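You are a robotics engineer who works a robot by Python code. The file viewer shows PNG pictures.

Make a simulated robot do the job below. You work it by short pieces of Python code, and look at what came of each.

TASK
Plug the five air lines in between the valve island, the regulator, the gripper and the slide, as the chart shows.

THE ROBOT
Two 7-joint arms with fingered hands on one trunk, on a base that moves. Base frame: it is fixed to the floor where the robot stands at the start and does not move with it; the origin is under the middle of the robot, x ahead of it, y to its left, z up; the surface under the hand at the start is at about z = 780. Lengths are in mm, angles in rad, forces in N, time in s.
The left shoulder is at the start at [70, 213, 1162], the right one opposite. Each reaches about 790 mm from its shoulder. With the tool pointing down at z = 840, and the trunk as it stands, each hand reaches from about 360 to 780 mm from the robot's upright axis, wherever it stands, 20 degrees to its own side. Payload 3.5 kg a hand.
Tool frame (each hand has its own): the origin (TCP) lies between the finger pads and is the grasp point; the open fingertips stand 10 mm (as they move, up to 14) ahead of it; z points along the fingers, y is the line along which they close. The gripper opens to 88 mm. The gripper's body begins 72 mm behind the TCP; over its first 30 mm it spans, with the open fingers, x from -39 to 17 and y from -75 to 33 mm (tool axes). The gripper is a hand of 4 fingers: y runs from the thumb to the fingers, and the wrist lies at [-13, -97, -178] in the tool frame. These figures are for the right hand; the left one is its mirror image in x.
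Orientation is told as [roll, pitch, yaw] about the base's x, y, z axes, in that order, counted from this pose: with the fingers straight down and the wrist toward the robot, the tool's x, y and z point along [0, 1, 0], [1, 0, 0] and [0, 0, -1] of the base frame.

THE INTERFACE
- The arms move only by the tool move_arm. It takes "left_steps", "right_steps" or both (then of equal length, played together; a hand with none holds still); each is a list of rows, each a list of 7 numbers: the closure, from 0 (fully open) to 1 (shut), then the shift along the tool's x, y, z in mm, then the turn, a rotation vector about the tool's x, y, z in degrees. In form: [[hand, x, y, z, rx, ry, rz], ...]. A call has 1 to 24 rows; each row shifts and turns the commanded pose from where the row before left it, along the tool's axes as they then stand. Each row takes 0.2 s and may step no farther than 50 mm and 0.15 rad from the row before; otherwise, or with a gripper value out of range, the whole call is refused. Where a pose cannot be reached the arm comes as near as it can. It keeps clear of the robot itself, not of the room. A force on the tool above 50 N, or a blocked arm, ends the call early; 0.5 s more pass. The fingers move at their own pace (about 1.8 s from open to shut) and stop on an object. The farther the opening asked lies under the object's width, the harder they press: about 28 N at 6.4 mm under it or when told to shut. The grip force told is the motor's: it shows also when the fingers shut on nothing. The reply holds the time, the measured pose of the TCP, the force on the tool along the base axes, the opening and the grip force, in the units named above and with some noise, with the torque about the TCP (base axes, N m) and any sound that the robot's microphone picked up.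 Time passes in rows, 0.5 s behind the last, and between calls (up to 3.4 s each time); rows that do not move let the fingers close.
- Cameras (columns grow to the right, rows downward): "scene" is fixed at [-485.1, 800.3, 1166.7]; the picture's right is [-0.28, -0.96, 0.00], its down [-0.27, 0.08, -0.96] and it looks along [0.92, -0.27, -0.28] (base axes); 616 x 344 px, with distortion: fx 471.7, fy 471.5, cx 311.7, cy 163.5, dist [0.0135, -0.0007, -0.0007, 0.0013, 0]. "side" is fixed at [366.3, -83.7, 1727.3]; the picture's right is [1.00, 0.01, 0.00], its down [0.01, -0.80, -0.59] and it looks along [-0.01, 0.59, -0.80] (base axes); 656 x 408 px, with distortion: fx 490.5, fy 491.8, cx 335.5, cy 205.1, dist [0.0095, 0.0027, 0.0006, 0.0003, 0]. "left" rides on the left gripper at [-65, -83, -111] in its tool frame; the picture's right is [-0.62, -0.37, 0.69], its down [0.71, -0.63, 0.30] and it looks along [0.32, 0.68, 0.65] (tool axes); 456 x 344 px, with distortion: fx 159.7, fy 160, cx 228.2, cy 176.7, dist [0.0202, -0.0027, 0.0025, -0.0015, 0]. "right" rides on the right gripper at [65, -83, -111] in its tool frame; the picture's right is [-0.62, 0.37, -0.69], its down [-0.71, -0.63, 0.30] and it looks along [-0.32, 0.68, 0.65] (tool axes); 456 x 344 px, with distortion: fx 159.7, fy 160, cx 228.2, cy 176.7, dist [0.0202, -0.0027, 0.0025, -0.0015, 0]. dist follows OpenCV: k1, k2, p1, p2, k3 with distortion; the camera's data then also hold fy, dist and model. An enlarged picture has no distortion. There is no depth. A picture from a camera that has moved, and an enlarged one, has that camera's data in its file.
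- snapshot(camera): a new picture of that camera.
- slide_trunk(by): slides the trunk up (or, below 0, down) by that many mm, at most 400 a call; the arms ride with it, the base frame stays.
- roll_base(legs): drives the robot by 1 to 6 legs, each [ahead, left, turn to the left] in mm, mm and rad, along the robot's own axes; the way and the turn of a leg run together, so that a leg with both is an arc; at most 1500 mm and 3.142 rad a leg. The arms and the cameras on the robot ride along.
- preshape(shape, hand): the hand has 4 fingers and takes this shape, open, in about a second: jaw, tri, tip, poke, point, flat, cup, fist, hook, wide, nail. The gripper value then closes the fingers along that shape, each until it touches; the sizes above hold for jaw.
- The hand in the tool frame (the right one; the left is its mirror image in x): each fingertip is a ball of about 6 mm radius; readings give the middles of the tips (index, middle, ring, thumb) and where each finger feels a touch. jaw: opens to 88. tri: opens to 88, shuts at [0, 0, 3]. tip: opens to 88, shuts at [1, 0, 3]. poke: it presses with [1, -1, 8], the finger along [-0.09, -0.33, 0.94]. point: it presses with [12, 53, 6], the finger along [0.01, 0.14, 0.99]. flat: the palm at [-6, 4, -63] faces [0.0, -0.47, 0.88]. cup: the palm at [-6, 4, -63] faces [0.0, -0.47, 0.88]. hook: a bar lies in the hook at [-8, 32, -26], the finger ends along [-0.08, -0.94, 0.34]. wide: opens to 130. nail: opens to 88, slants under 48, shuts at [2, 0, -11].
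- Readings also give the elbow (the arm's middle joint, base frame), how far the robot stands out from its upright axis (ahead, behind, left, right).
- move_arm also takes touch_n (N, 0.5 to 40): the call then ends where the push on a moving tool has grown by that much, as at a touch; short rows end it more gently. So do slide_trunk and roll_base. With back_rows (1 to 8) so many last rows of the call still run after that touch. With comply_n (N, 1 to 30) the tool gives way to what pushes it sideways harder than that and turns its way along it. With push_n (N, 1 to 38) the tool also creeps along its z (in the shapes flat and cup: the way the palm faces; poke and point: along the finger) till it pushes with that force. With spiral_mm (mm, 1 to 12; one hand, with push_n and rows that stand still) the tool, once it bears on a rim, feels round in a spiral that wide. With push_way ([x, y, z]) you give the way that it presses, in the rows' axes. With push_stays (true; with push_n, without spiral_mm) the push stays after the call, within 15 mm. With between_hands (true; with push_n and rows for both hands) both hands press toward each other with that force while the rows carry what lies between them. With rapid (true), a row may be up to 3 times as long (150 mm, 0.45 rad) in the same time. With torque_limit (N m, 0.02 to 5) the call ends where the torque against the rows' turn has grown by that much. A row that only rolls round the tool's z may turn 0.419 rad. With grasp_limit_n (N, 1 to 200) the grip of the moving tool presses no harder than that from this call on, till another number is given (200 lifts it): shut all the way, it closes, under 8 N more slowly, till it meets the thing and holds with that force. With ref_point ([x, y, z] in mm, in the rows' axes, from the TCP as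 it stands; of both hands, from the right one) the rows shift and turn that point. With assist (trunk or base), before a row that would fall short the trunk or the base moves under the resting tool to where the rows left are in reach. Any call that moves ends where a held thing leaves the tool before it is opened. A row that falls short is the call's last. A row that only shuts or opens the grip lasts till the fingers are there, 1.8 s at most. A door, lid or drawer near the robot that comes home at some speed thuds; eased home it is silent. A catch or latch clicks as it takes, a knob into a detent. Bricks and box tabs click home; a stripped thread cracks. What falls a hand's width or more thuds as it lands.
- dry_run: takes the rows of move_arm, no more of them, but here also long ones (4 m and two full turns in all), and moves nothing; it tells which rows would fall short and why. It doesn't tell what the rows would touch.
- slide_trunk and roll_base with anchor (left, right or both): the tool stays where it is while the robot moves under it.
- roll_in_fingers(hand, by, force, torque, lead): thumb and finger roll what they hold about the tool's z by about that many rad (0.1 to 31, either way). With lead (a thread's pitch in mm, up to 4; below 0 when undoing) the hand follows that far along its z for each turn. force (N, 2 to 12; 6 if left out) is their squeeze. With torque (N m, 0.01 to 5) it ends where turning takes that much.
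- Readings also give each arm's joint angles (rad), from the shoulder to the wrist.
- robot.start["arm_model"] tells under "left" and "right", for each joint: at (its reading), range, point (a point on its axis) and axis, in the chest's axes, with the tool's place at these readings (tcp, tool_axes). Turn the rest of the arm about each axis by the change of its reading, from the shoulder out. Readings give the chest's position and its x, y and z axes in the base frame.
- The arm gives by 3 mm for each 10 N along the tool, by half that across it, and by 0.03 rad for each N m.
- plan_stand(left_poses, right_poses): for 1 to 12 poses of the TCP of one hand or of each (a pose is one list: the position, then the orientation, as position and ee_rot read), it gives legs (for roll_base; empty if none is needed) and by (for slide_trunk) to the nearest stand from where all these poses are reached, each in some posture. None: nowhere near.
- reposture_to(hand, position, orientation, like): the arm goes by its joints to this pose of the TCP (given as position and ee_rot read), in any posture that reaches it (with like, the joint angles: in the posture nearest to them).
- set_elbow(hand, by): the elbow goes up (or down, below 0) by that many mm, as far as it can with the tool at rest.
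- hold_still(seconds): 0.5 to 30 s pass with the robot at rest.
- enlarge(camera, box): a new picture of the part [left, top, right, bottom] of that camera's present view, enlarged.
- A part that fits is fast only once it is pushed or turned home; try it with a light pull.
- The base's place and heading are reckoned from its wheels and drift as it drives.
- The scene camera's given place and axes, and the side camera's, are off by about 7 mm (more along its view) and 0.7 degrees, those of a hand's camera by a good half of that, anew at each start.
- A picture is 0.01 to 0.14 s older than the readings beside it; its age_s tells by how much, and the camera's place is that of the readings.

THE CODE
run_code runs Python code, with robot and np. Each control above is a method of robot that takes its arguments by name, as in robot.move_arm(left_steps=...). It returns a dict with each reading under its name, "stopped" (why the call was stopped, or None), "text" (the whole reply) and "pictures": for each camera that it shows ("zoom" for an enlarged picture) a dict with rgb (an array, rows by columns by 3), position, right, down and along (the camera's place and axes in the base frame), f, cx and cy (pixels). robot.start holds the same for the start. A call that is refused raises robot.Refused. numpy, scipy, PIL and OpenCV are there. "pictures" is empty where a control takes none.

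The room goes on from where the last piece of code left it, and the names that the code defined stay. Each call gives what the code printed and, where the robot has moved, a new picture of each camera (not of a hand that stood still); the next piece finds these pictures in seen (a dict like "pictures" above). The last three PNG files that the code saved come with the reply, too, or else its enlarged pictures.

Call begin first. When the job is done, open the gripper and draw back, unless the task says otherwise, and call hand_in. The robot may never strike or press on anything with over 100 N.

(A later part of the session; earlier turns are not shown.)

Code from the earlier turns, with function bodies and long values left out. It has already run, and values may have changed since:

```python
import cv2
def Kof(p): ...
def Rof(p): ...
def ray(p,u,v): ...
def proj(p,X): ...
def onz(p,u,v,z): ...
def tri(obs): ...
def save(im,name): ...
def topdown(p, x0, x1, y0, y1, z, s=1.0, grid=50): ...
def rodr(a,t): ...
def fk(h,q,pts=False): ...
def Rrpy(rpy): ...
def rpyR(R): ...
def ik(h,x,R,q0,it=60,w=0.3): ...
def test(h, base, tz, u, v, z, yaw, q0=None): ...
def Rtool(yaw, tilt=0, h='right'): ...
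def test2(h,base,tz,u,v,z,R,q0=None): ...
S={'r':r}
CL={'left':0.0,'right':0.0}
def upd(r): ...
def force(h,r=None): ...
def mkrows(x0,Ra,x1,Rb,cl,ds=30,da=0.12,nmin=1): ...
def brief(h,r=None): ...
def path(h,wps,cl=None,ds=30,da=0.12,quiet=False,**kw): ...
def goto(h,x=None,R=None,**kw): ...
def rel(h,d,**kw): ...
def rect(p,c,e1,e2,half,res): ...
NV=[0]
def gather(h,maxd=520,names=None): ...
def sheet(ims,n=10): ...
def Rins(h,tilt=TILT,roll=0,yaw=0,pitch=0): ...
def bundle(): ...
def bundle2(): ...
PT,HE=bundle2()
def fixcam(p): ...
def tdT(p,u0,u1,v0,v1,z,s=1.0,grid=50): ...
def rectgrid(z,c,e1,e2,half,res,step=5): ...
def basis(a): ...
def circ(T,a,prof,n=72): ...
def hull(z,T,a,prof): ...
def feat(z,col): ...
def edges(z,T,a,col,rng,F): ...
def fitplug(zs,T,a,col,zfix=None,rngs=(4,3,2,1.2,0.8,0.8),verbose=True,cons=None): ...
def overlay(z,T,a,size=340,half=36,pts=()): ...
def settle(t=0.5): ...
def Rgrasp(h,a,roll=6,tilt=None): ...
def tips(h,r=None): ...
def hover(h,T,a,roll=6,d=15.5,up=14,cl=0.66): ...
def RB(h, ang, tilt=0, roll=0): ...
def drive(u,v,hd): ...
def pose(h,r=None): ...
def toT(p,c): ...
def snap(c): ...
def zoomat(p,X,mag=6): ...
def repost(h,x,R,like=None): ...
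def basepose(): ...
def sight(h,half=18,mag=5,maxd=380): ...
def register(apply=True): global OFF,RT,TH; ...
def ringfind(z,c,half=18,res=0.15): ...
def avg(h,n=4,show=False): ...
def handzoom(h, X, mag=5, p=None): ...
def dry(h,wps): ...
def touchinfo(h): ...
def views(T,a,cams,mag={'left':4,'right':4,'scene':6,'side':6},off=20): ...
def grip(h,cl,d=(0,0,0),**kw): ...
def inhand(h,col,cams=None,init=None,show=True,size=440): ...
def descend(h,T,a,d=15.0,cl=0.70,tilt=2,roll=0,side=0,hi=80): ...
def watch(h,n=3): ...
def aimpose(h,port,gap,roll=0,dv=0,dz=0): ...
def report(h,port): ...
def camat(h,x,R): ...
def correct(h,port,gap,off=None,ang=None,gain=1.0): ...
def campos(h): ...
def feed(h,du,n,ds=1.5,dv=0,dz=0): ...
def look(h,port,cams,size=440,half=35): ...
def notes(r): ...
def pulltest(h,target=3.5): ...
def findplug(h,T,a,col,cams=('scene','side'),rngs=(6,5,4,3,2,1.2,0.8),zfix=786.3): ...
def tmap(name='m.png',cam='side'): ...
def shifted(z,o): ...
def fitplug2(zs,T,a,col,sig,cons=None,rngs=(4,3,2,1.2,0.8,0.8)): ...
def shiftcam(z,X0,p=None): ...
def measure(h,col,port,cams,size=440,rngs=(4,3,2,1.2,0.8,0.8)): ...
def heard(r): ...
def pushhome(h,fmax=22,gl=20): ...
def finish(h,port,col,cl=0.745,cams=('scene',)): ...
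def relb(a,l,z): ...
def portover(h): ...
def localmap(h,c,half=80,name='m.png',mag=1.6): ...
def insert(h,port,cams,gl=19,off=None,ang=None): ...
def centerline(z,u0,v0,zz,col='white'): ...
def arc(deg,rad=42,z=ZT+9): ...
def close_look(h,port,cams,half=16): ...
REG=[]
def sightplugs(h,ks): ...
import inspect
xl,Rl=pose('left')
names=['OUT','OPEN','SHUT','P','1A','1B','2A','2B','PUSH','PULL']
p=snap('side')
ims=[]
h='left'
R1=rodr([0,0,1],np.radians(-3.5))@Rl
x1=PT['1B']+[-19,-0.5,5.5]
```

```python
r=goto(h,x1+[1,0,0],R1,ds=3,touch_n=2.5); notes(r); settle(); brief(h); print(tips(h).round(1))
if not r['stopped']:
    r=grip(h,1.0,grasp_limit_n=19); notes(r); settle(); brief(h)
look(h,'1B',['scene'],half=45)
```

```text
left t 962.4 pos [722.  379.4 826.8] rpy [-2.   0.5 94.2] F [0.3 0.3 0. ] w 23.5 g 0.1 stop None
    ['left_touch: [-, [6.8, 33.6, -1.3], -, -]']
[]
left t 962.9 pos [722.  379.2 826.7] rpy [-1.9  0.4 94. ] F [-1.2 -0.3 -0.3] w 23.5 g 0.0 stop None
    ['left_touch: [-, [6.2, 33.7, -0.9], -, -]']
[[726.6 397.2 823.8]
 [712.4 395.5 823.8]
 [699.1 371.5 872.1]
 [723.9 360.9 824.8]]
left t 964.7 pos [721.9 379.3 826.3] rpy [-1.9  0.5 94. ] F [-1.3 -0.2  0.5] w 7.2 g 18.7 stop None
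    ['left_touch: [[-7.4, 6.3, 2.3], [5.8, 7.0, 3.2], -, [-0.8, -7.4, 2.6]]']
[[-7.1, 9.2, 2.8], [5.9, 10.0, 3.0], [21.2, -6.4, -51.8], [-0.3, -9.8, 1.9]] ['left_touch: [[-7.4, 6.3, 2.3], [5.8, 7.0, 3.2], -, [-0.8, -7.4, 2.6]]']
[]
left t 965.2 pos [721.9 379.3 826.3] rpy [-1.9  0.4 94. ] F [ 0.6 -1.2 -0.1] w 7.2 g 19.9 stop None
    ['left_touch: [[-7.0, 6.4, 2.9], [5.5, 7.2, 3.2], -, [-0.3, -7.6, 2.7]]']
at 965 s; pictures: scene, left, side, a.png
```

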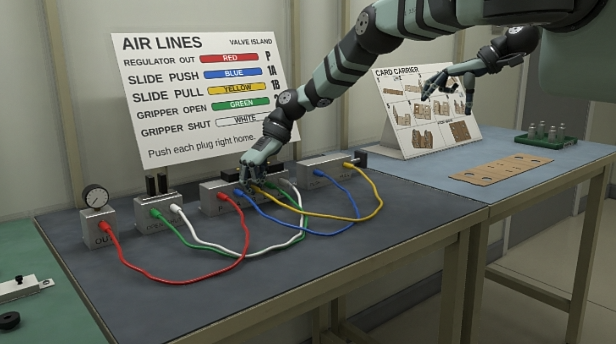

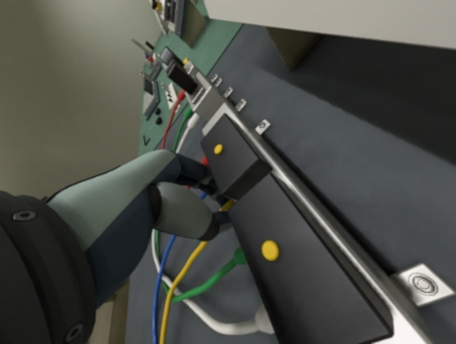

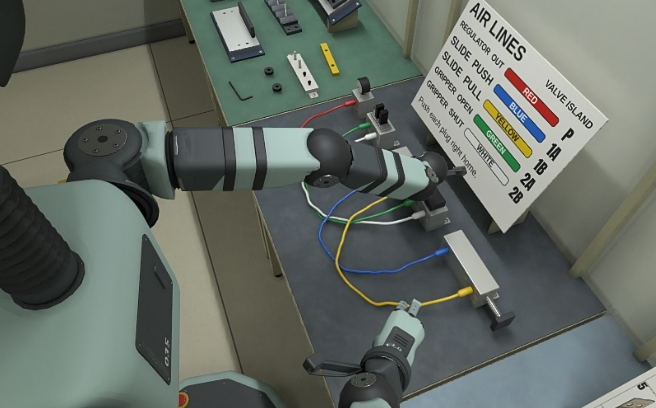

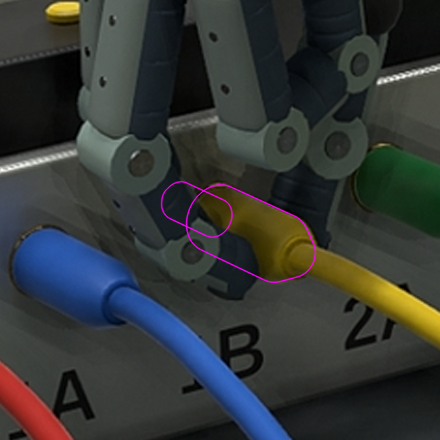

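```python
for i in range(10):
    f=force(h)
    if -f[0]>13.5: break
    r=rel(h,[1.5 if -f[0]<9 else 1.0,np.clip(f[1]*0.1,-.3,.3),np.clip(f[2]*0.1,-.3,.3)],ds=0.8,quiet=True); s=heard(r)
    r=settle(); s+=heard(r); print(i,force(h).round(1),pose(h)[0].round(1),r[h+'_grip_width'],s,touchinfo(h))
```

```text
0 [-1.7  0.1 -0.3] [722.1 379.3 826.4] 7.2 [] ['left_touch: [[-6.9, 5.9, 2.5], [6.4, 7.2, 3.7], -, [0.2, -7.0, 2.0]]']
1 [-3.9  0.7 -0.4] [722.5 379.3 826.5] 7.2 [] ['left_touch: [[-6.9, 5.5, 3.0], [6.5, 7.1, 3.0], -, [-0.9, -6.8, 3.1]]']
2 [-6.9 -0.1 -0.4] [721.5 380.4 826.6] 6.1 [] ['left_touch: [[-7.2, 5.9, 2.7], [6.9, 6.2, 4.2], -, [-0.1, -6.7, 1.9]]']
3 [-7.9  0.4  0.3] [721.8 380.3 826.4] 6.1 [] ['left_touch: [[-7.0, 6.0, 2.5], [6.7, 7.1, 4.2], -, [-0.3, -7.6, 2.4]]']
4 [-11.3   0.5   0.3] [722.3 379.3 826.8] 6.5 [] ['left_touch: [[-7.2, 6.3, 2.6], [8.2, 7.1, 3.9], -, [0.2, -7.4, 1.9]]']
5 [-13.1   1.4   1.1] [722.7 379.2 826.7] 6.5 [] ['left_touch: [[-6.4, 5.8, 2.9], [7.1, 7.0, 3.7], -, [-0.6, -7.1, 1.5]]']
6 [-12.8   0.6   1.2] [722.7 379.2 826.7] 6.5 [] ['left_touch: [[-6.9, 6.5, 2.8], [8.0, 8.1, 3.9], -, [-0.1, -7.5, 1.8]]']
7 [-14.8  -0.1   1.2] [725.6 379.8 826.4] 6.6 [] ['left_touch: [[-7.3, 5.4, 2.9], [7.9, 6.7, 4.2], -, [0.9, -7.1, 0.8]]']
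at 974 s; pictures: scene, side
```

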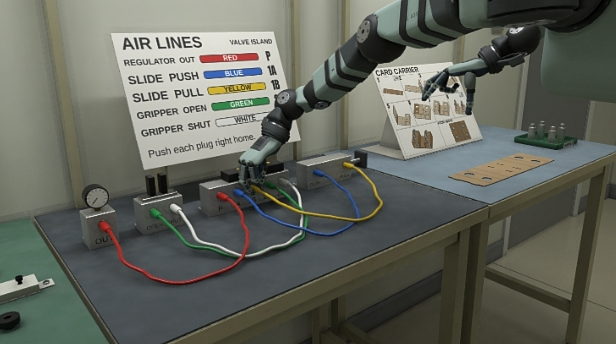

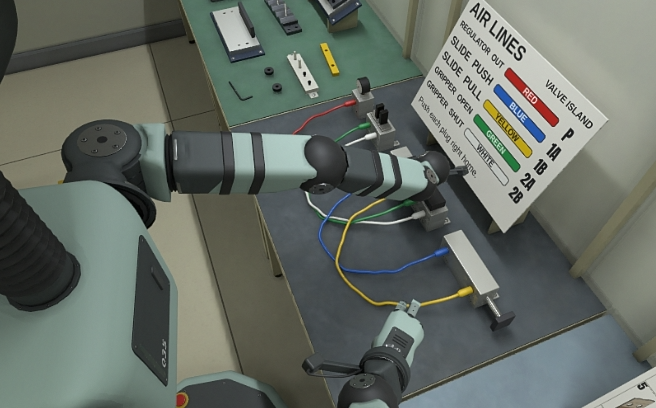

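```python
for i in range(10):
    f=force(h)[0]
    if f>-1.5: break
    rel(h,[-min(4,max(0.8,-f*0.35)),0,0],ds=1.5,quiet=True); r=settle(); print(force(h).round(1),pose(h)[0].round(1),heard(r))
r=grip(h,0.76); notes(r)
r=rel(h,[-3,0,8],ds=4,quiet=True); notes(r); r=rel(h,[-12,0,55],ds=10); notes(r)
goto(h,np.array([620,390,970.]),R1,quiet=True); goto(h,np.array([450,400,1000.]),R1)
def gaps(ns):
    p=snap('side'); ims=[]
    for n in ns:
        acc=[]
        for k_ in range(3):
            z=zoomat(p,PT[n],6)
            mmpx=((PT[n]-z['position'])@z['along'])/z['f']; cc=proj(z,PT[n]+[-3,0,0])[0]; k=300/(2*13/mmpx)
            M=np.array([[k,0,150-k*cc[0]],[0,k,150-k*cc[1]]]); acc.append(cv2.warpAffine(z['rgb'],M,(300,300),flags=cv2.INTER_CUBIC).astype(np.float32))
        im=np.clip(np.mean(acc,0)*1.4,0,255).astype(np.uint8).copy(); cv2.putText(im,n,(5,20),0,0.7,(255,255,255),2); ims.append(im)
    save(np.vstack([np.hstack(ims[:5]),np.hstack(ims[5:])]),'a.png')
gaps(names)
```

```text
[-10.2  -0.1  -0.3] [725.2 379.8 826.5] []
[-2.8 -0.5  0.4] [722.1 378.6 826. ] []
[ 3.2  0.2 -0.4] [722.2 378.4 826.4] []
left t 979.5 pos [721.5 378.3 827.2] rpy [-1.9  0.5 93.9] F [ 0.7 -0.1 -0.1] w 22.1 g 0.1 stop None
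[[-7.0, 16.1, 2.9], [9.0, 16.1, 2.9], [20.8, -5.7, -47.6], [0.7, -16.5, 2.1]] []
[]
[]
left t 982.6 pos [705.7 379.  890.3] rpy [-2.1  0.6 94. ] F [-0.1 -0.9  0. ] w 22.1 g 0.1 stop None
[]
left t 986.1 pos [451.3 401.  999.6] rpy [-2.1  0.5 94.4] F [ 0.7  0.  -0.1] w 22.1 g 0.0 stop None
at 986 s; pictures: scene, left, side, a.png
```

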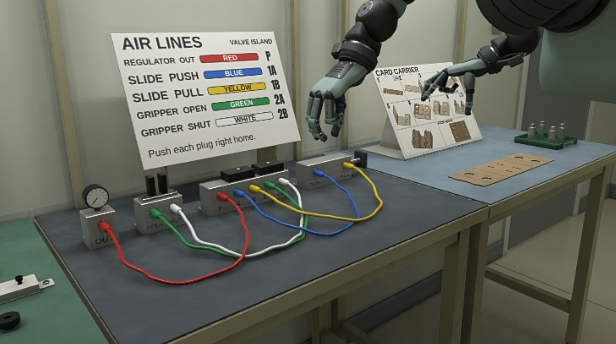

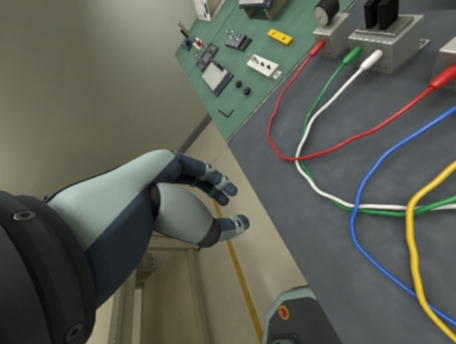

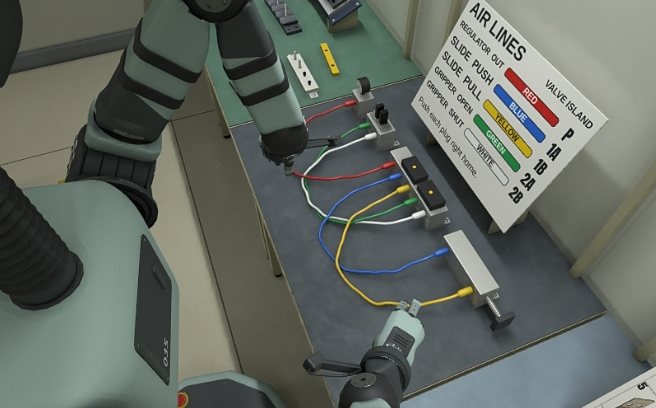

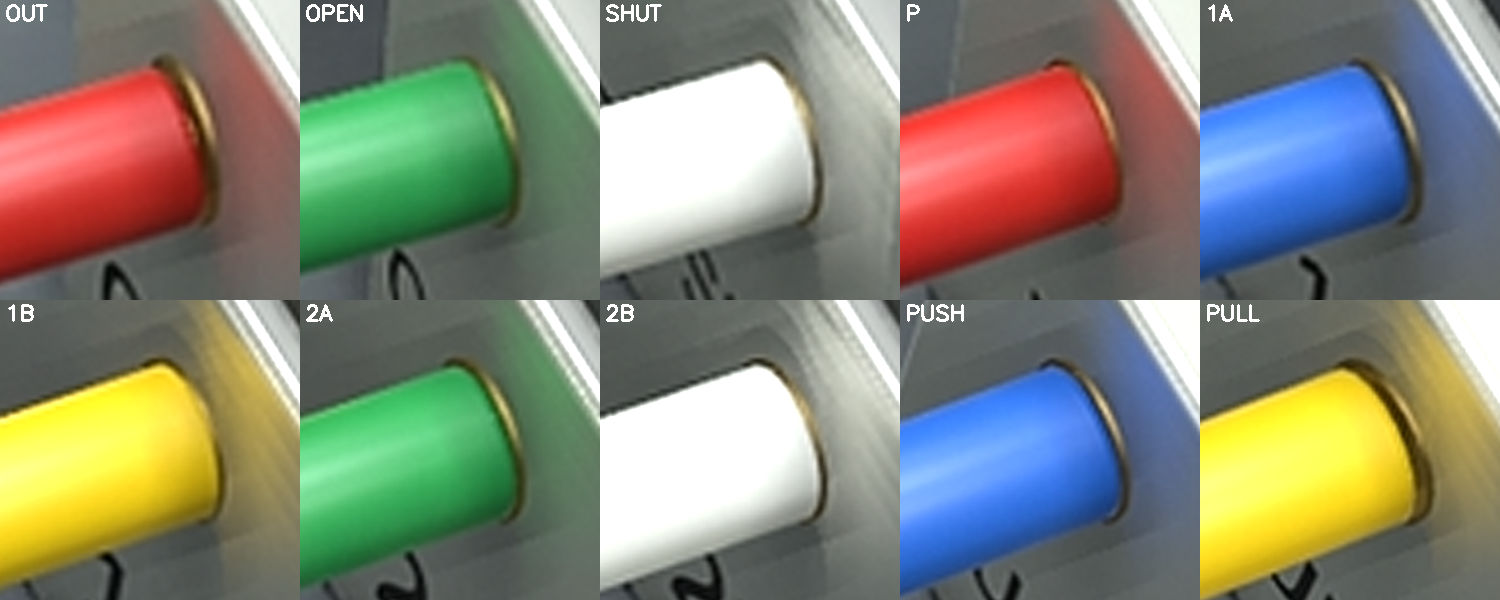

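```python
def repress(h,port,R1,dv=-0.5,du=-20.5,fp=14.0):
    x1=PT[port]+[du,dv,6.5]
    goto(h,x1+[-25,0,100],R1,cl=0.76,quiet=True)
    goto(h,x1+[-10,0,60],R1,quiet=True); settle()
    r=goto(h,x1+[0,0,30],R1,ds=8,touch_n=3,quiet=True)
    if r['stopped']: return 'stopped high'
    settle()
    r=goto(h,x1,R1,ds=3,touch_n=2.5); 
    if r['stopped']: return 'stopped low'
    settle()
    r=grip(h,1.0,grasp_limit_n=19); settle(); f=force(h); print('gripped',f.round(1))
    if np.linalg.norm(f)>6 or not 5<S['r'][h+'_grip_width']<12: return 'odd grip'
    for i in range(14):
        f=force(h)
        if -f[0]>fp: break
        r=rel(h,[1.6 if -f[0]<9 else 1.0,np.clip(f[1]*0.1,-.3,.3),np.clip(f[2]*0.1,-.3,.3)],ds=0.8,quiet=True); s=heard(r)
        r=settle(); s+=heard(r)
        if s: print('heard',s)
    print('pushed',i,force(h).round(1),pose(h)[0].round(1),r[h+'_grip_width'],touchinfo(h))
    for i in range(10):
        f=force(h)[0]
        if f>-3.0: break
        rel(h,[-min(3,max(0.8,-f*0.25)),0,0],ds=1.5,quiet=True); r=settle()
    print('eased',force(h).round(1))
    r=grip(h,0.77)
    r=rel(h,[-3,0,8],ds=4,quiet=True); notes(r); r=rel(h,[-12,0,55],ds=10); notes(r)
    rel(h,[-15,0,45],quiet=True)
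    return 'ok'
for n in names:
    x=PT[n]+[-15.5,0,4.7]
    print(n,end=' '); dry('left',[(x+[-30,0,100],R1),(x+[3,0,0],R1)])
```

```text
OUT left hand would fall short: row 3 (row 3: the arm is stretched; short by 99.0 mm and 0.0 rad; no clear posture reaches the last pose from here; it does with the base 71.0 mm ahead and 71.0 to the left; with assist the robot looks for a place from which the rows are in reach)
OPEN left hand would fall short: row 3 (row 3: the arm is stretched; short by 20.0 mm and 0.0 rad; the last pose is in reach with the trunk moved by -50.0 mm; with assist the robot looks for a place from which the rows are in reach)
SHUT every row is in reach
P every row is in reach
1A every row is in reach
1B every row is in reach
2A every row is in reach
2B every row is in reach
PUSH left hand would fall short: row 3 (row 3: the arm is stretched; short by 18.0 mm and 0.0 rad; the last pose is in reach with the trunk moved by -50.0 mm; with assist the robot looks for a place from which the rows are in reach)
PULL left hand would fall short: row 2, 3 (row 2: joint 2 at its end (1 is at the shoulder); short by 71.0 mm and 0.0 rad; no clear posture reaches the last pose from here; it does with the base 71.0 mm ahead and -71.0 to the left and the trunk moved by -150.0; with assist the robot looks for a place from which the rows are in reach)
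at 986 s; pictures: scene, side
```

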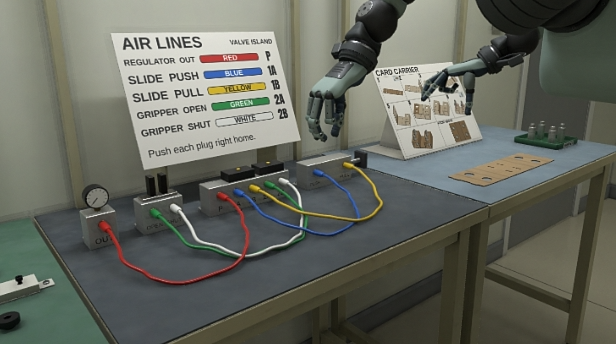

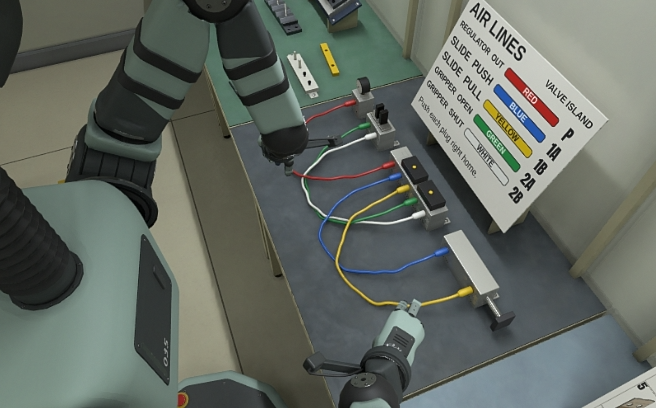

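```python
goto(h,np.array([600,410,960.]),R1,cl=0.76,quiet=True)
s=repress(h,'1A',R1); print(s)
if s=='ok':
    s=repress(h,'2A',R1); print(s)
```

```text
left t 996.1 pos [714.6 420.3 829. ] rpy [-2.2  0.2 94.5] F [-1.1  0.7 -0.4] w 22.1 g 0.1 stop None
left t 998.5 pos [714.1 421.2 829. ] rpy [-2.   0.2 94.7] F [-2.8  0.6  0.4] w 4.3 g 19.0 stop None
    ['left_touch: [[-10.0, 4.0, 2.6], [2.8, 4.0, 3.3], -, [-1.9, -8.2, 1.9]]']
[[-9.8, 7.2, 3.2], [3.8, 6.6, 3.2], [21.2, -5.1, -52.6], [-0.3, -11.5, 2.4]] ['left_touch: [[-10.0, 4.0, 2.6], [2.8, 4.0, 3.3], -, [-1.9, -8.2, 1.9]]']
gripped [-1.7  1.9  0. ]
odd grip
at 999 s; pictures: scene, left, side
```

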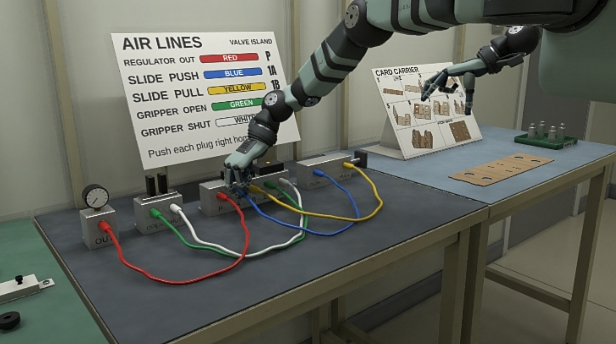

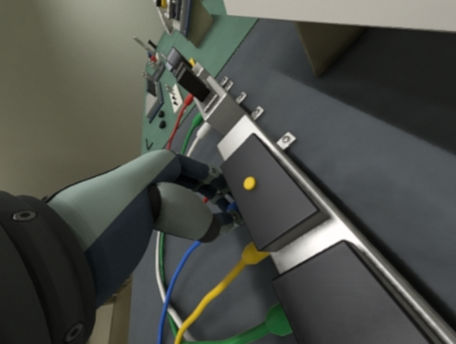

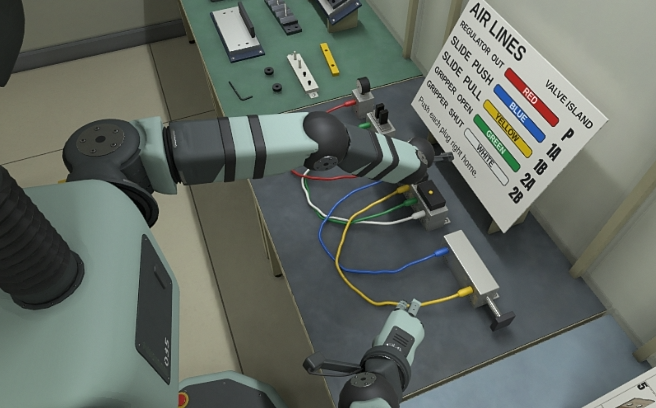

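```python
def fine(h,x1,R1,n=3):
    for i in range(n):
        settle(); e=x1-pose(h)[0]
        if np.abs(e).max()<1.3: break
        r=rel(h,e*0.7,ds=1.5,touch_n=2.5,quiet=True)
        if r['stopped']: return r
    settle(); print('at',pose(h)[0].round(1),force(h).round(1),touchinfo(h))
def presspart(h,fp=14.0):
    r=grip(h,1.0,grasp_limit_n=19); settle(); f=force(h); print('gripped',f.round(1))
    if np.linalg.norm(f)>6 or not 4.5<S['r'][h+'_grip_width']<12: return 'odd grip'
    for i in range(14):
        f=force(h)
        if -f[0]>fp: break
        r=rel(h,[1.6 if -f[0]<9 else 1.0,np.clip(f[1]*0.1,-.3,.3),np.clip(f[2]*0.1,-.3,.3)],ds=0.8,quiet=True); s=heard(r)
        r=settle(); s+=heard(r)
        if s: print('heard',s)
        if r[h+'_grip_width']<3: print('slip'); break
    print('pushed',i,force(h).round(1),pose(h)[0].round(1),r[h+'_grip_width'],touchinfo(h))
    for i in range(10):
        f=force(h)[0]
        if f>-3.0: break
        rel(h,[-min(3,max(0.8,-f*0.25)),0,0],ds=1.5,quiet=True); r=settle()
    print('eased',force(h).round(1))
    r=grip(h,0.77)
    r=rel(h,[-3,0,8],ds=4,quiet=True); notes(r); r=rel(h,[-12,0,55],ds=10); notes(r)
    rel(h,[-15,0,45],quiet=True)
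    return 'ok'
def repress(h,port,R1,dv=-0.5,du=-18.0,fp=14.0):
    x1=PT[port]+[du,dv,4.0]
    goto(h,x1+[-25,0,100],R1,cl=0.77,quiet=True)
    goto(h,x1+[-10,0,60],R1,quiet=True); settle()
    r=goto(h,x1+[-3,0,30],R1,ds=8,touch_n=3,quiet=True)
    if r['stopped']: return 'stopped high'
    settle()
    r=goto(h,x1+[-2,0,2],R1,ds=3,touch_n=2.5,quiet=True)
    if r['stopped']: return 'stopped low'
    if fine(h,x1,R1): return 'stopped fine'
    return presspart(h,fp)
grip(h,0.77)
if not fine(h,PT['1A']+[-18,-0.5,4],R1):
    s=presspart(h); print(s)
```

```text
left t 1000.5 pos [715.5 419.9 829. ] rpy [-2.1  0.2 94.5] F [ 0.7  1.1 -0.2] w 22.1 g 0.0 stop None
[[-6.3, 15.5, 2.6], [8.2, 16.3, 2.5], [20.7, -5.9, -46.8], [-0.4, -17.5, 2.3]] []
at [718.4 418.6 827.3] [-0.9  0.7 -0.3] []
left t 1005.9 pos [719.3 419.8 828.6] rpy [-2.2  0.3 94.4] F [-0.1  0.6 -0.1] w 8.8 g 18.9 stop None
    ['left_touch: [[-6.9, 5.7, 3.5], [7.9, 5.5, 3.2], -, [0.7, -6.9, 1.9]]']
[[-7.2, 8.8, 3.2], [7.7, 10.5, 3.1], [21.3, -4.3, -53.2], [-0.1, -11.1, 2.2]] ['left_touch: [[-6.9, 5.7, 3.5], [7.9, 5.5, 3.2], -, [0.7, -6.9, 1.9]]']
gripped [ 0.2 -0.5 -0.2]
pushed 9 [-17.3  -0.8   2.1] [723.5 418.8 827.5] 7.5 ['left_touch: [[-6.5, 4.4, 3.0], [9.2, 6.0, 3.1], -, [1.7, -6.8, 1.8]]']
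eased [-2.4  0.1  0.8]
left t 1022.7 pos [722.  418.6 827. ] rpy [-2.1  0.3 94.4] F [ 0.5 -0.9 -0.9] w 20.4 g 0.0 stop None
    ['left_touch: [-, [6.9, 33.2, -1.1], -, -]']
[[-6.6, 15.9, 4.6], [6.8, 16.5, 4.1], [21.3, -5.5, -46.0], [0.0, -16.8, 2.1]] ['left_touch: [-, [6.9, 33.2, -1.1], -, -]']
[]
left t 1025.3 pos [706.5 418.4 891.9] rpy [-2.2  0.3 94.4] F [-0.9 -0.5  0.3] w 20.7 g 0.1 stop None
[]
ok
at 1026 s; pictures: scene, left, side
```

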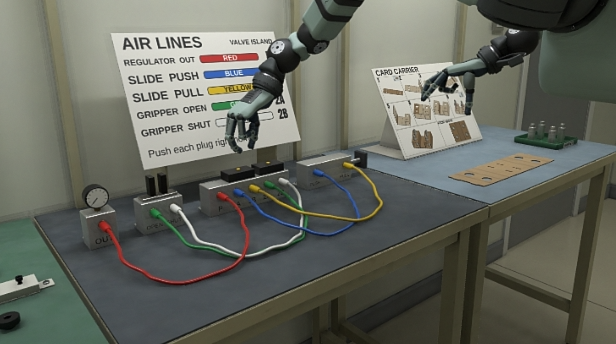

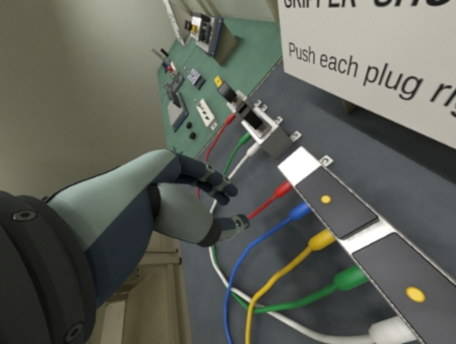

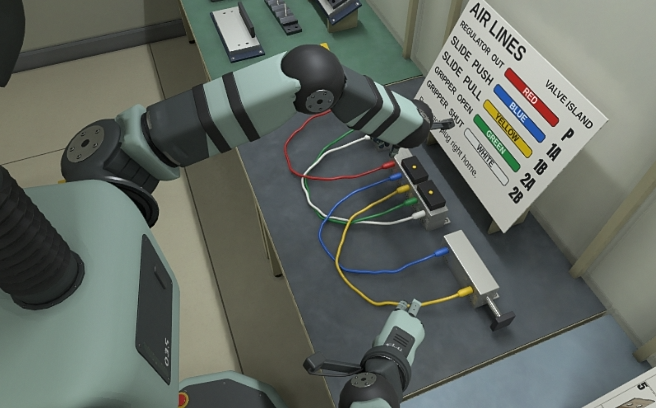

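```python
s=repress(h,'2A',R1); print(s)
if s=='ok':
    s=repress(h,'2B',R1); print(s)
if s=='ok':
    goto(h,np.array([620,390,970.]),R1,quiet=True); goto(h,np.array([450,400,1000.]),R1); gaps(names)
```

```text
at [719.5 339.8 828.2] [-0.  -0.1 -0.9] []
left t 1037.8 pos [718.4 339.9 828.7] rpy [-1.8  0.3 94.6] F [-1.4  0.8  0.3] w 5.0 g 19.2 stop None
    ['left_touch: [[-9.8, 4.7, 3.1], [7.3, 5.5, 2.6], -, [-0.9, -7.9, 2.5]]']
[[-9.8, 7.9, 4.2], [8.3, 8.9, 3.3], [21.2, -4.2, -55.5], [-1.1, -10.9, 1.9]] ['left_touch: [[-9.8, 4.7, 3.1], [7.3, 5.5, 2.6], -, [-0.9, -7.9, 2.5]]']
gripped [1.5 1.3 0.8]
pushed 6 [-14.1   1.9   1.3] [721.9 340.8 828. ] 4.6 ['left_touch: [[-6.6, 5.3, 3.6], [5.4, 6.4, 2.6], -, [0.5, -8.5, 2.5]]']
eased [-0.8 -0.2  0.6]
left t 1051.5 pos [720.6 339.7 827.5] rpy [-2.2  0.2 94.3] F [ 0.3 -0.4 -0.3] w 20.7 g 0.1 stop None
[[-7.1, 16.1, 4.5], [8.0, 15.8, 2.9], [21.2, -6.4, -45.6], [0.5, -17.5, 2.2]] []
[]
left t 1054.7 pos [705.4 340.1 889.7] rpy [-2.2  0.2 94.3] F [ 0.1 -0.  -0.7] w 20.7 g 0.1 stop None
[]
ok
at [718.7 298.3 828.2] [-0.2 -0.4 -0.9] []
left t 1067.3 pos [718.5 299.8 827.9] rpy [-2.   0.5 94.5] F [-0.8  0.2  0.4] w 7.1 g 19.2 stop None
    ['left_touch: [[-6.7, 5.3, 3.2], [7.1, 6.1, 2.8], -, [-1.0, -6.9, 1.5]]']
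[[-7.5, 9.0, 4.0], [7.9, 11.0, 2.1], [20.7, -6.0, -52.9], [0.3, -10.6, 2.0]] ['left_touch: [[-6.7, 5.3, 3.2], [7.1, 6.1, 2.8], -, [-1.0, -6.9, 1.5]]']
gripped [-1.4  0.8  0.1]
pushed 7 [-14.2   0.7   0.9] [723.3 299.7 828.2] 6.7 ['left_touch: [[-4.7, 4.5, 3.6], [6.6, 6.4, 2.9], -, [1.4, -6.7, 1.6]]']
eased [-2.1  0.1  0.1]
left t 1081.3 pos [721.1 298.9 828.9] rpy [-1.9  0.4 94.5] F [-0.5  0.7 -0.1] w 20.2 g 0.0 stop None
[[-6.9, 15.7, 4.1], [8.1, 16.9, 4.1], [20.7, -6.1, -46.6], [0.6, -17.2, 1.8]] []
[]
left t 1084.4 pos [704.8 298.8 891.2] rpy [-2.1  0.5 94.4] F [ 0.5  0.2 -0.3] w 20.2 g 0.0 stop None
[]
ok
left t 1088.3 pos [451.5 399.5 999.5] rpy [-2.3  0.6 94.3] F [-0.1  0.5 -0.6] w 20.2 g 0.1 stop None
at 1088 s; pictures: scene, left, side, a.png
```

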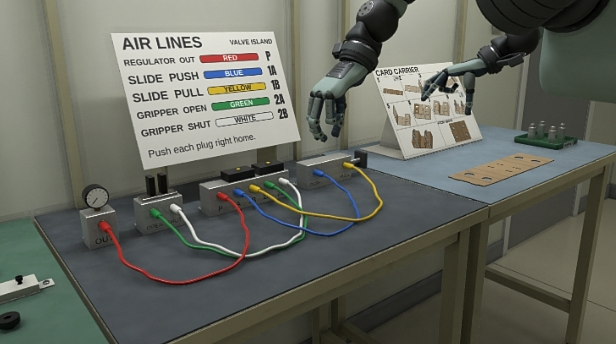

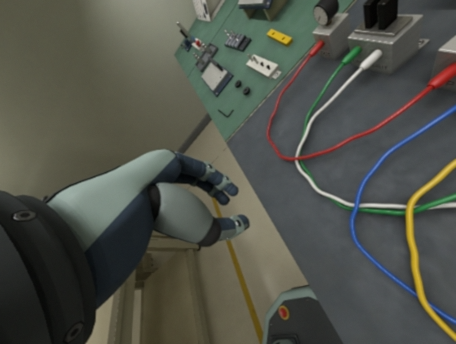

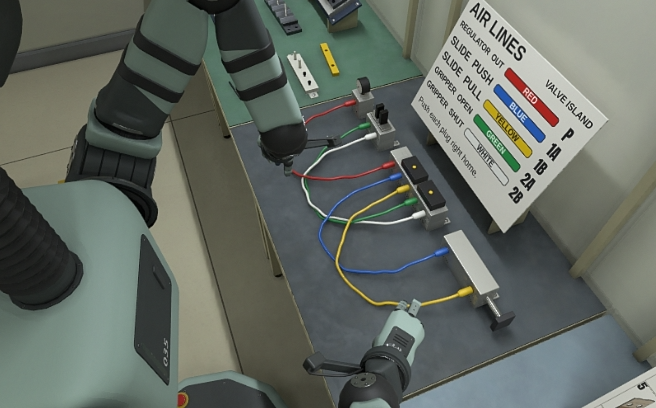

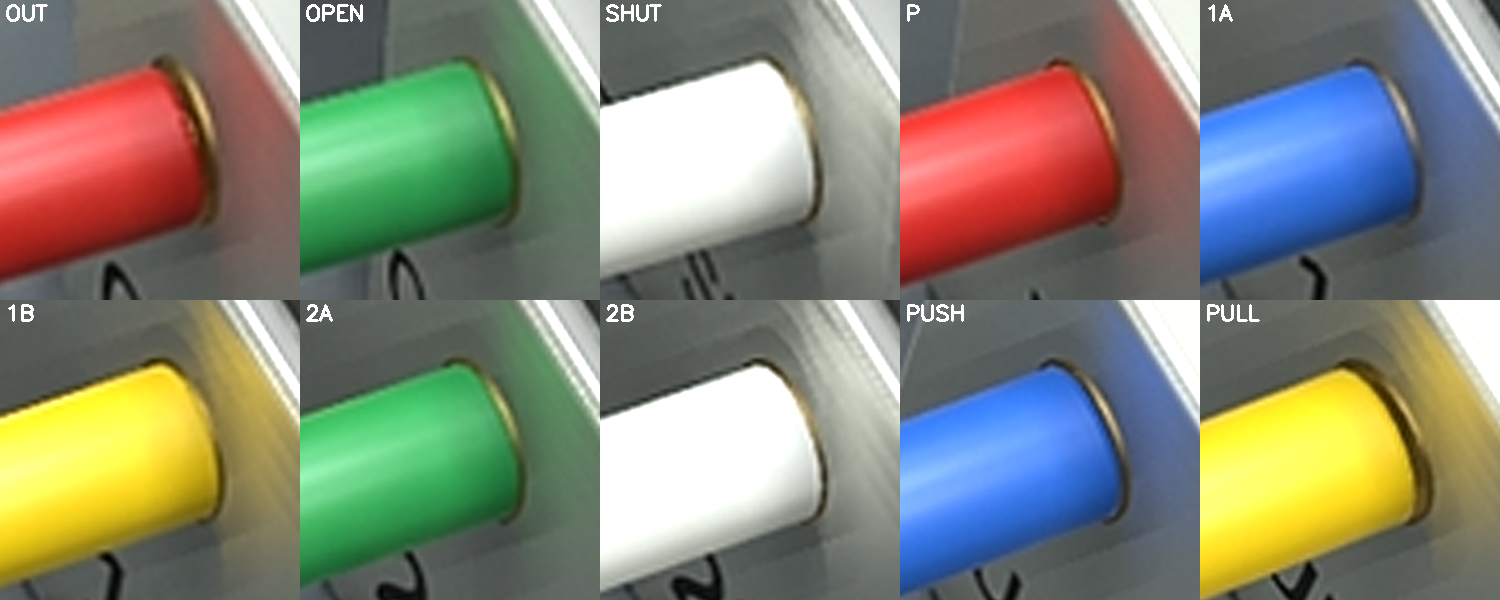

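```python
def slide(du,dv):
    b=basepose(); d=rodr([0,0,1],-b[2])@np.array([du,dv,0.])
    r=upd(robot.roll_base(legs=[[float(d[0]),float(d[1]),0.]])); print(basepose(),r['stopped']); return r
slide(0,150)
settle(); brief('left')
for n in ('OUT','OPEN','SHUT'):
    x=PT[n]+[-15.5,0,4.7]
    print(n,end=' '); dry('left',[(x+[-30,0,100],R1),(x+[3,0,0],R1)])
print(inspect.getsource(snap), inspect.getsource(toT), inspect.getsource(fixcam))
```

```text
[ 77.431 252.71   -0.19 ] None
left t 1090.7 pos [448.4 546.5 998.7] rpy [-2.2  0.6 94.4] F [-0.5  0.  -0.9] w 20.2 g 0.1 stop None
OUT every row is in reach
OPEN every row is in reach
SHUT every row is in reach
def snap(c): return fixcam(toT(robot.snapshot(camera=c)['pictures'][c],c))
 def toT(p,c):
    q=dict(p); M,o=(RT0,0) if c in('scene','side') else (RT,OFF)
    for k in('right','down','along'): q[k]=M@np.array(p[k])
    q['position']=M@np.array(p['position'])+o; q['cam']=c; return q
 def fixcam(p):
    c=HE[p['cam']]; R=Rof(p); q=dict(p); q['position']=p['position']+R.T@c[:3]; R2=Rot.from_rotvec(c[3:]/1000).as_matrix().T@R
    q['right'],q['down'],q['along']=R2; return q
at 1091 s; pictures: scene, right, left, side
```

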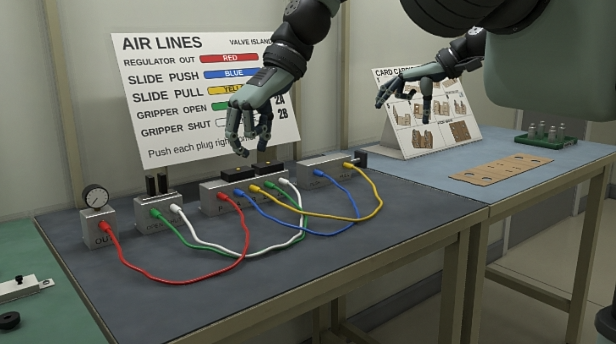

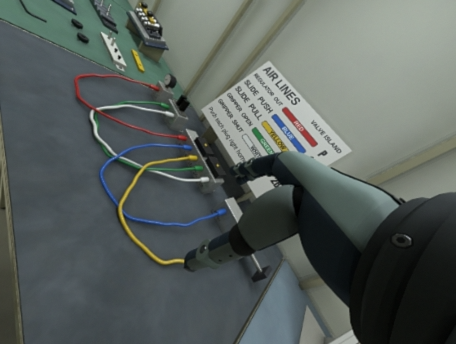

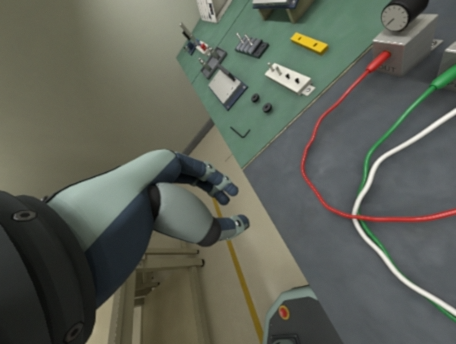

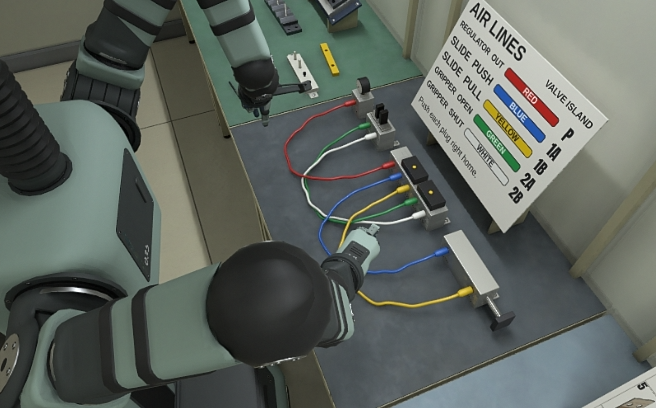

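```python
REG.clear(); VIS=[]
for x,ks in (([640,560,900.],['OUT','OPEN','SHUT']),([620,670,880.],['OUT','OPEN'])):
    goto(h,np.array(x),R1,quiet=True); settle(); NV[0]+=1
    sightplugs(h,ks)
save(np.hstack(VIS),'a.png')
register(apply=False)
```

```text
[('OUT', [-3.5, -0.8, -0.8]), ('OPEN', [-2.1, -0.9, -0.7]), ('SHUT', [-2.1, -2.0, 0.2])]
[('OUT', [-5.1, -2.3, -0.7]), ('OPEN', [-3.8, -2.0, -0.4])]
reg mrad,du,dv,dz [-13.25  -0.8    2.09   0.36] sd [2.25 0.8  0.4  0.44] cost 8.1 5
at 1096 s; pictures: scene, left, side, a.png
```

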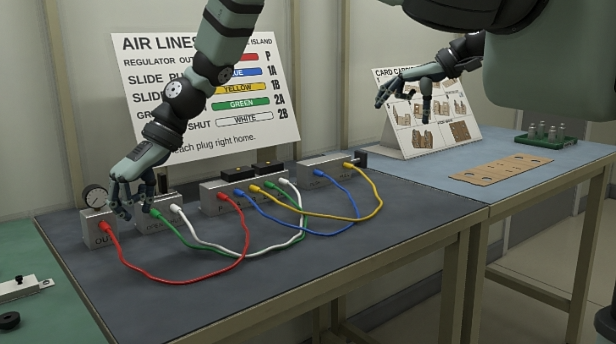

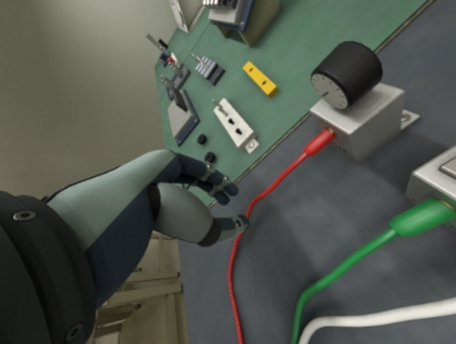

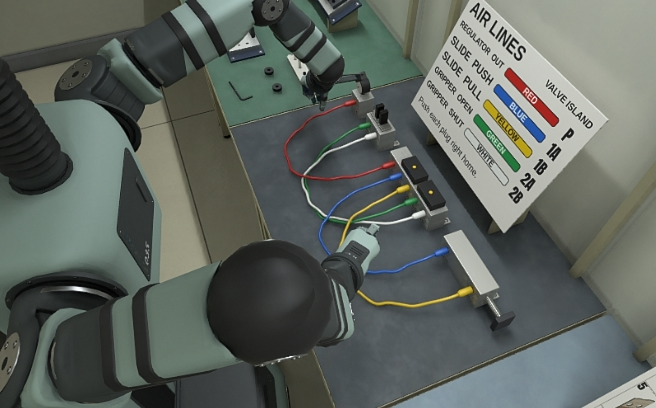

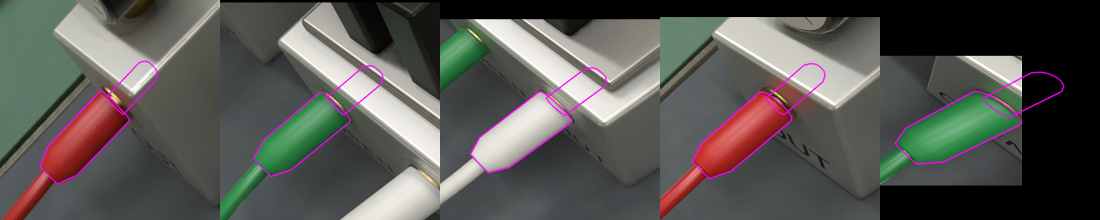

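```python
register(apply=True)
s=repress(h,'OUT',R1,du=-18.5); print(s)
```

```text
reg mrad,du,dv,dz [-13.25  -0.8    2.09   0.36] sd [2.25 0.8  0.4  0.44] cost 8.1 5
at [718.8 699.3 828.1] [-0.2  0.4 -0.2] []
left t 1108.5 pos [718.7 699.5 828.1] rpy [-2.2  0.6 94.3] F [-0.4  1.3  0.3] w 4.9 g 19.4 stop None
    ['left_touch: [[-6.0, 5.5, 3.0], [6.2, 6.0, 2.7], -, [-0.1, -7.6, 2.6]]']
[[-5.9, 8.3, 4.7], [6.9, 8.7, 2.8], [20.9, -4.9, -54.2], [-0.1, -11.2, 2.2]] ['left_touch: [[-6.0, 5.5, 3.0], [6.2, 6.0, 2.7], -, [-0.1, -7.6, 2.6]]']
gripped [-1.   1.6  0.6]
pushed 6 [-14.1   0.6   2.5] [720.5 701.  827. ] 4.9 ['left_touch: [[-6.8, 4.3, 2.8], [5.7, 5.1, 1.9], -, [0.1, -9.4, 2.8]]']
eased [-3.  -0.4 -0.3]
left t 1122.0 pos [719.4 701.4 828.4] rpy [-2.5  0.8 94.1] F [ 0.5 -0.   0.5] w 21.1 g 0.1 stop None
[[-7.5, 16.5, 2.9], [6.6, 17.1, 3.9], [21.6, -6.0, -45.7], [-0.4, -16.9, 1.7]] []
[]
left t 1125.1 pos [703.3 699.6 891.2] rpy [-2.5  0.8 94.1] F [-0.4 -0.4 -1.1] w 21.1 g 0.0 stop None
[]
ok
at 1126 s; pictures: scene, left, side
```

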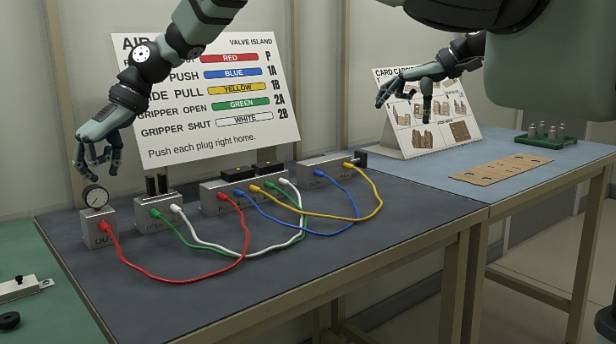

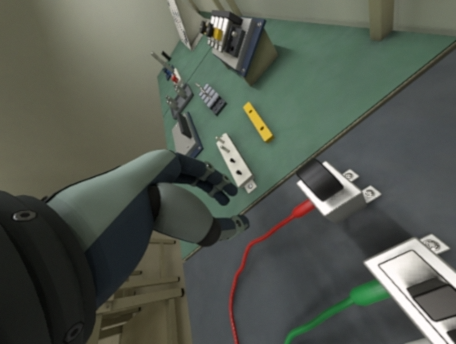

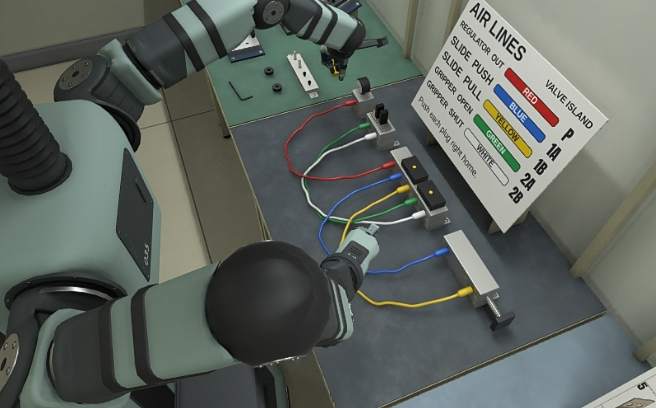

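```python
gaps(names)
```

```text
at 1126 s; pictures: a.png
```

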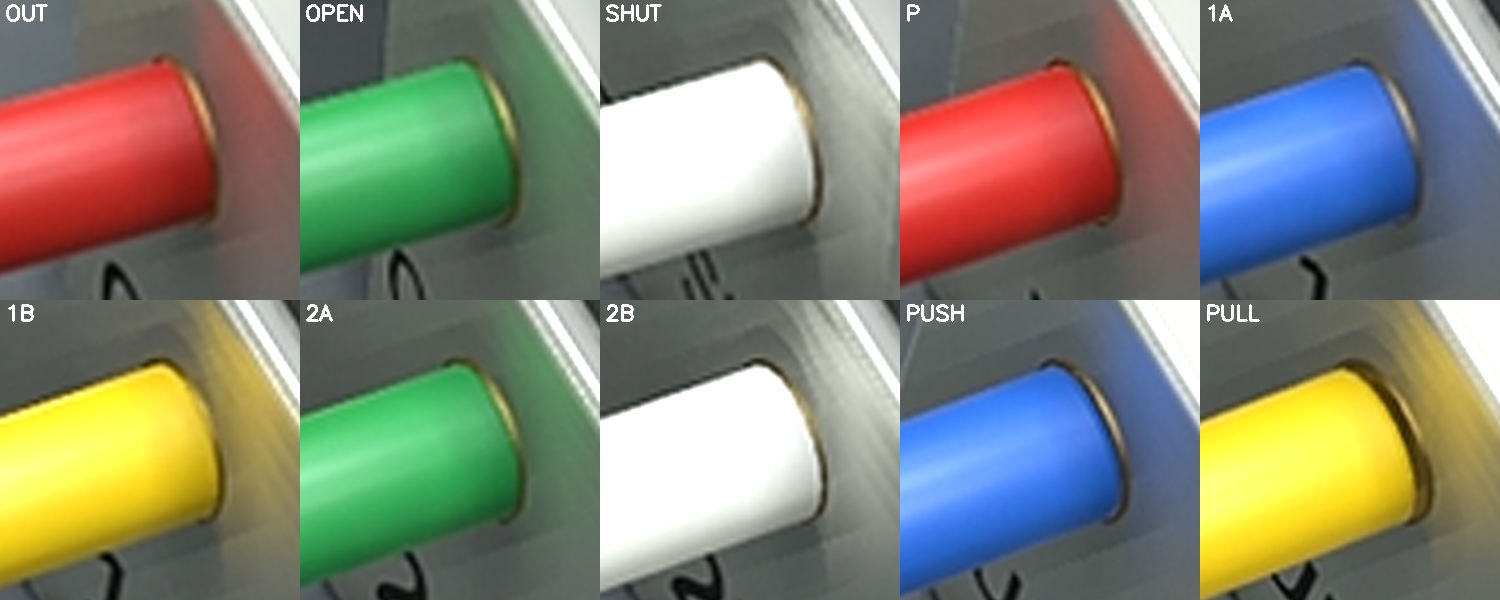

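```python
goto(h,np.array([670,620,945.]),R1,quiet=True)
s=repress(h,'OPEN',R1,du=-17.5); print(s)
if s=='ok':
    s=repress(h,'SHUT',R1,du=-17.5); print(s)
```

```text
at [721.1 604.8 828.7] [-0.3  0.   0.4] []
left t 1137.7 pos [720.4 604.4 828.7] rpy [-2.1  0.6 94.1] F [ 0.4  0.6 -0.8] w 7.1 g 19.0 stop None
    ['left_touch: [[-7.8, 4.9, 3.8], [6.1, 5.7, 2.6], -, [0.0, -6.7, 2.0]]']
[[-8.3, 8.6, 3.5], [7.1, 8.8, 3.0], [20.8, -6.4, -51.1], [0.7, -10.1, 1.9]] ['left_touch: [[-7.8, 4.9, 3.8], [6.1, 5.7, 2.6], -, [0.0, -6.7, 2.0]]']
gripped [-1.   0.4 -0.7]
pushed 7 [-15.5   0.1   2.3] [721.6 604.9 828.9] 6.5 ['left_touch: [[-7.1, 5.1, 2.6], [6.8, 5.4, 2.0], -, [0.1, -8.0, 2.3]]']
eased [-3.  -0.2 -0.1]
left t 1152.3 pos [721.  603.3 829.6] rpy [-2.4  0.6 94. ] F [-0.2  0.  -0.1] w 20.2 g 0.0 stop None
[[-6.6, 16.1, 3.1], [6.3, 16.3, 2.7], [20.8, -5.6, -47.2], [-0.1, -16.8, 2.1]] []
[]
left t 1154.9 pos [705.5 603.8 891.6] rpy [-2.3  0.6 94. ] F [-0.5  0.1  0.3] w 20.1 g 0.1 stop None
[]
ok
at [719.  565.  827.7] [ 0.4 -0.   0.3] []
left t 1166.8 pos [717.9 564.5 827.7] rpy [-2.   0.7 94.4] F [-0.8  0.8  0.1] w 6.9 g 18.6 stop None
    ['left_touch: [[-6.3, 5.4, 2.6], [4.9, 5.6, 3.0], -, [-1.1, -8.2, 1.5]]']
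[[-5.8, 7.9, 3.0], [6.3, 8.6, 3.2], [20.3, -6.5, -53.0], [0.1, -10.9, 1.8]] ['left_touch: [[-6.3, 5.4, 2.6], [4.9, 5.6, 3.0], -, [-1.1, -8.2, 1.5]]']
gripped [-1.7  0.9  0.5]
pushed 7 [-15.4  -1.7   1.5] [723.3 564.9 827.1] 7.4 ['left_touch: [[-6.2, 5.0, 3.3], [8.1, 6.3, 3.3], -, [1.0, -8.0, 2.7]]']
eased [-2.8 -0.5  0.2]
left t 1181.0 pos [720.4 564.2 829.2] rpy [-1.9  0.9 94.4] F [ 0.2  0.6 -0.6] w 20.1 g 0.2 stop None
[[-7.5, 15.8, 4.1], [7.9, 16.0, 3.3], [21.0, -5.7, -46.2], [-0.5, -16.6, 2.1]] []
[]
left t 1183.6 pos [703.3 563.8 892.3] rpy [-2.1  0.7 94.4] F [ 0.8  0.8 -0.6] w 20.1 g 0.1 stop None
[]
ok
at 1185 s; pictures: scene, left, side
```

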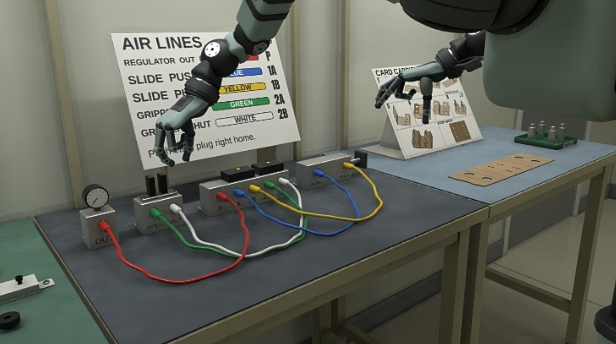

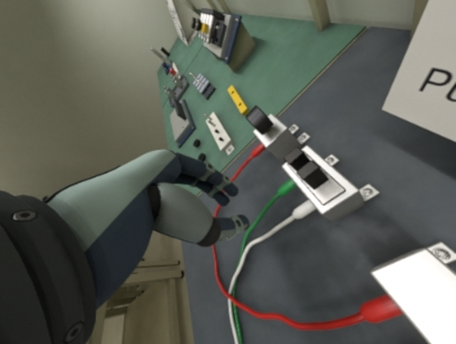

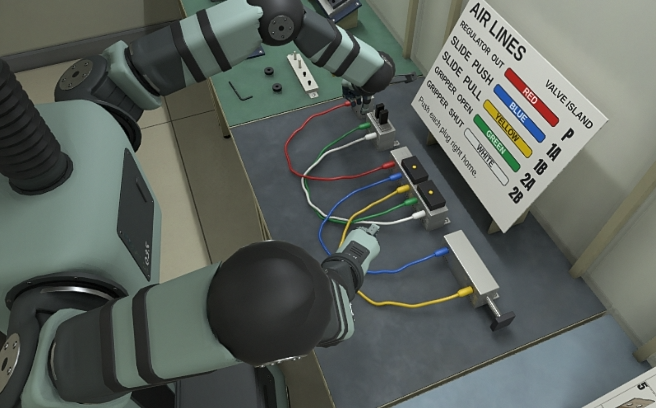

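```python
goto(h,np.array([620,560,980.]),R1,quiet=True); goto(h,np.array([540,540,1000.]),R1)
slide(0,-380); settle(); brief('left'); brief('right')
for n in ('PUSH','PULL'):
    x=PT[n]+[-15.5,0,4.7]
    print(n,end=' '); dry('left',[(x+[-30,0,100],R1),(x+[3,0,0],R1)])
```

```text
left t 1187.3 pos [537.5 541.4 998.4] rpy [-2.2  0.4 93.9] F [ 0.4 -0.4 -0.1] w 20.1 g 0.0 stop None
[  69.436 -116.175   -0.195] None
left t 1190.4 pos [533.9 169.  998.3] rpy [-2.2  0.3 94.5] F [-0.9 -0.2  0.7] w 20.1 g 0.0 stop None
right t 1190.4 pos [ 496.  -211.8 1001.3] rpy [  8.4 -17.1  34.4] F [ 0.3  0.5 -0.1] w 82.6 g 0.1 stop None
PUSH every row is in reach
PULL every row is in reach
at 1190 s; pictures: scene, right, left, side
```

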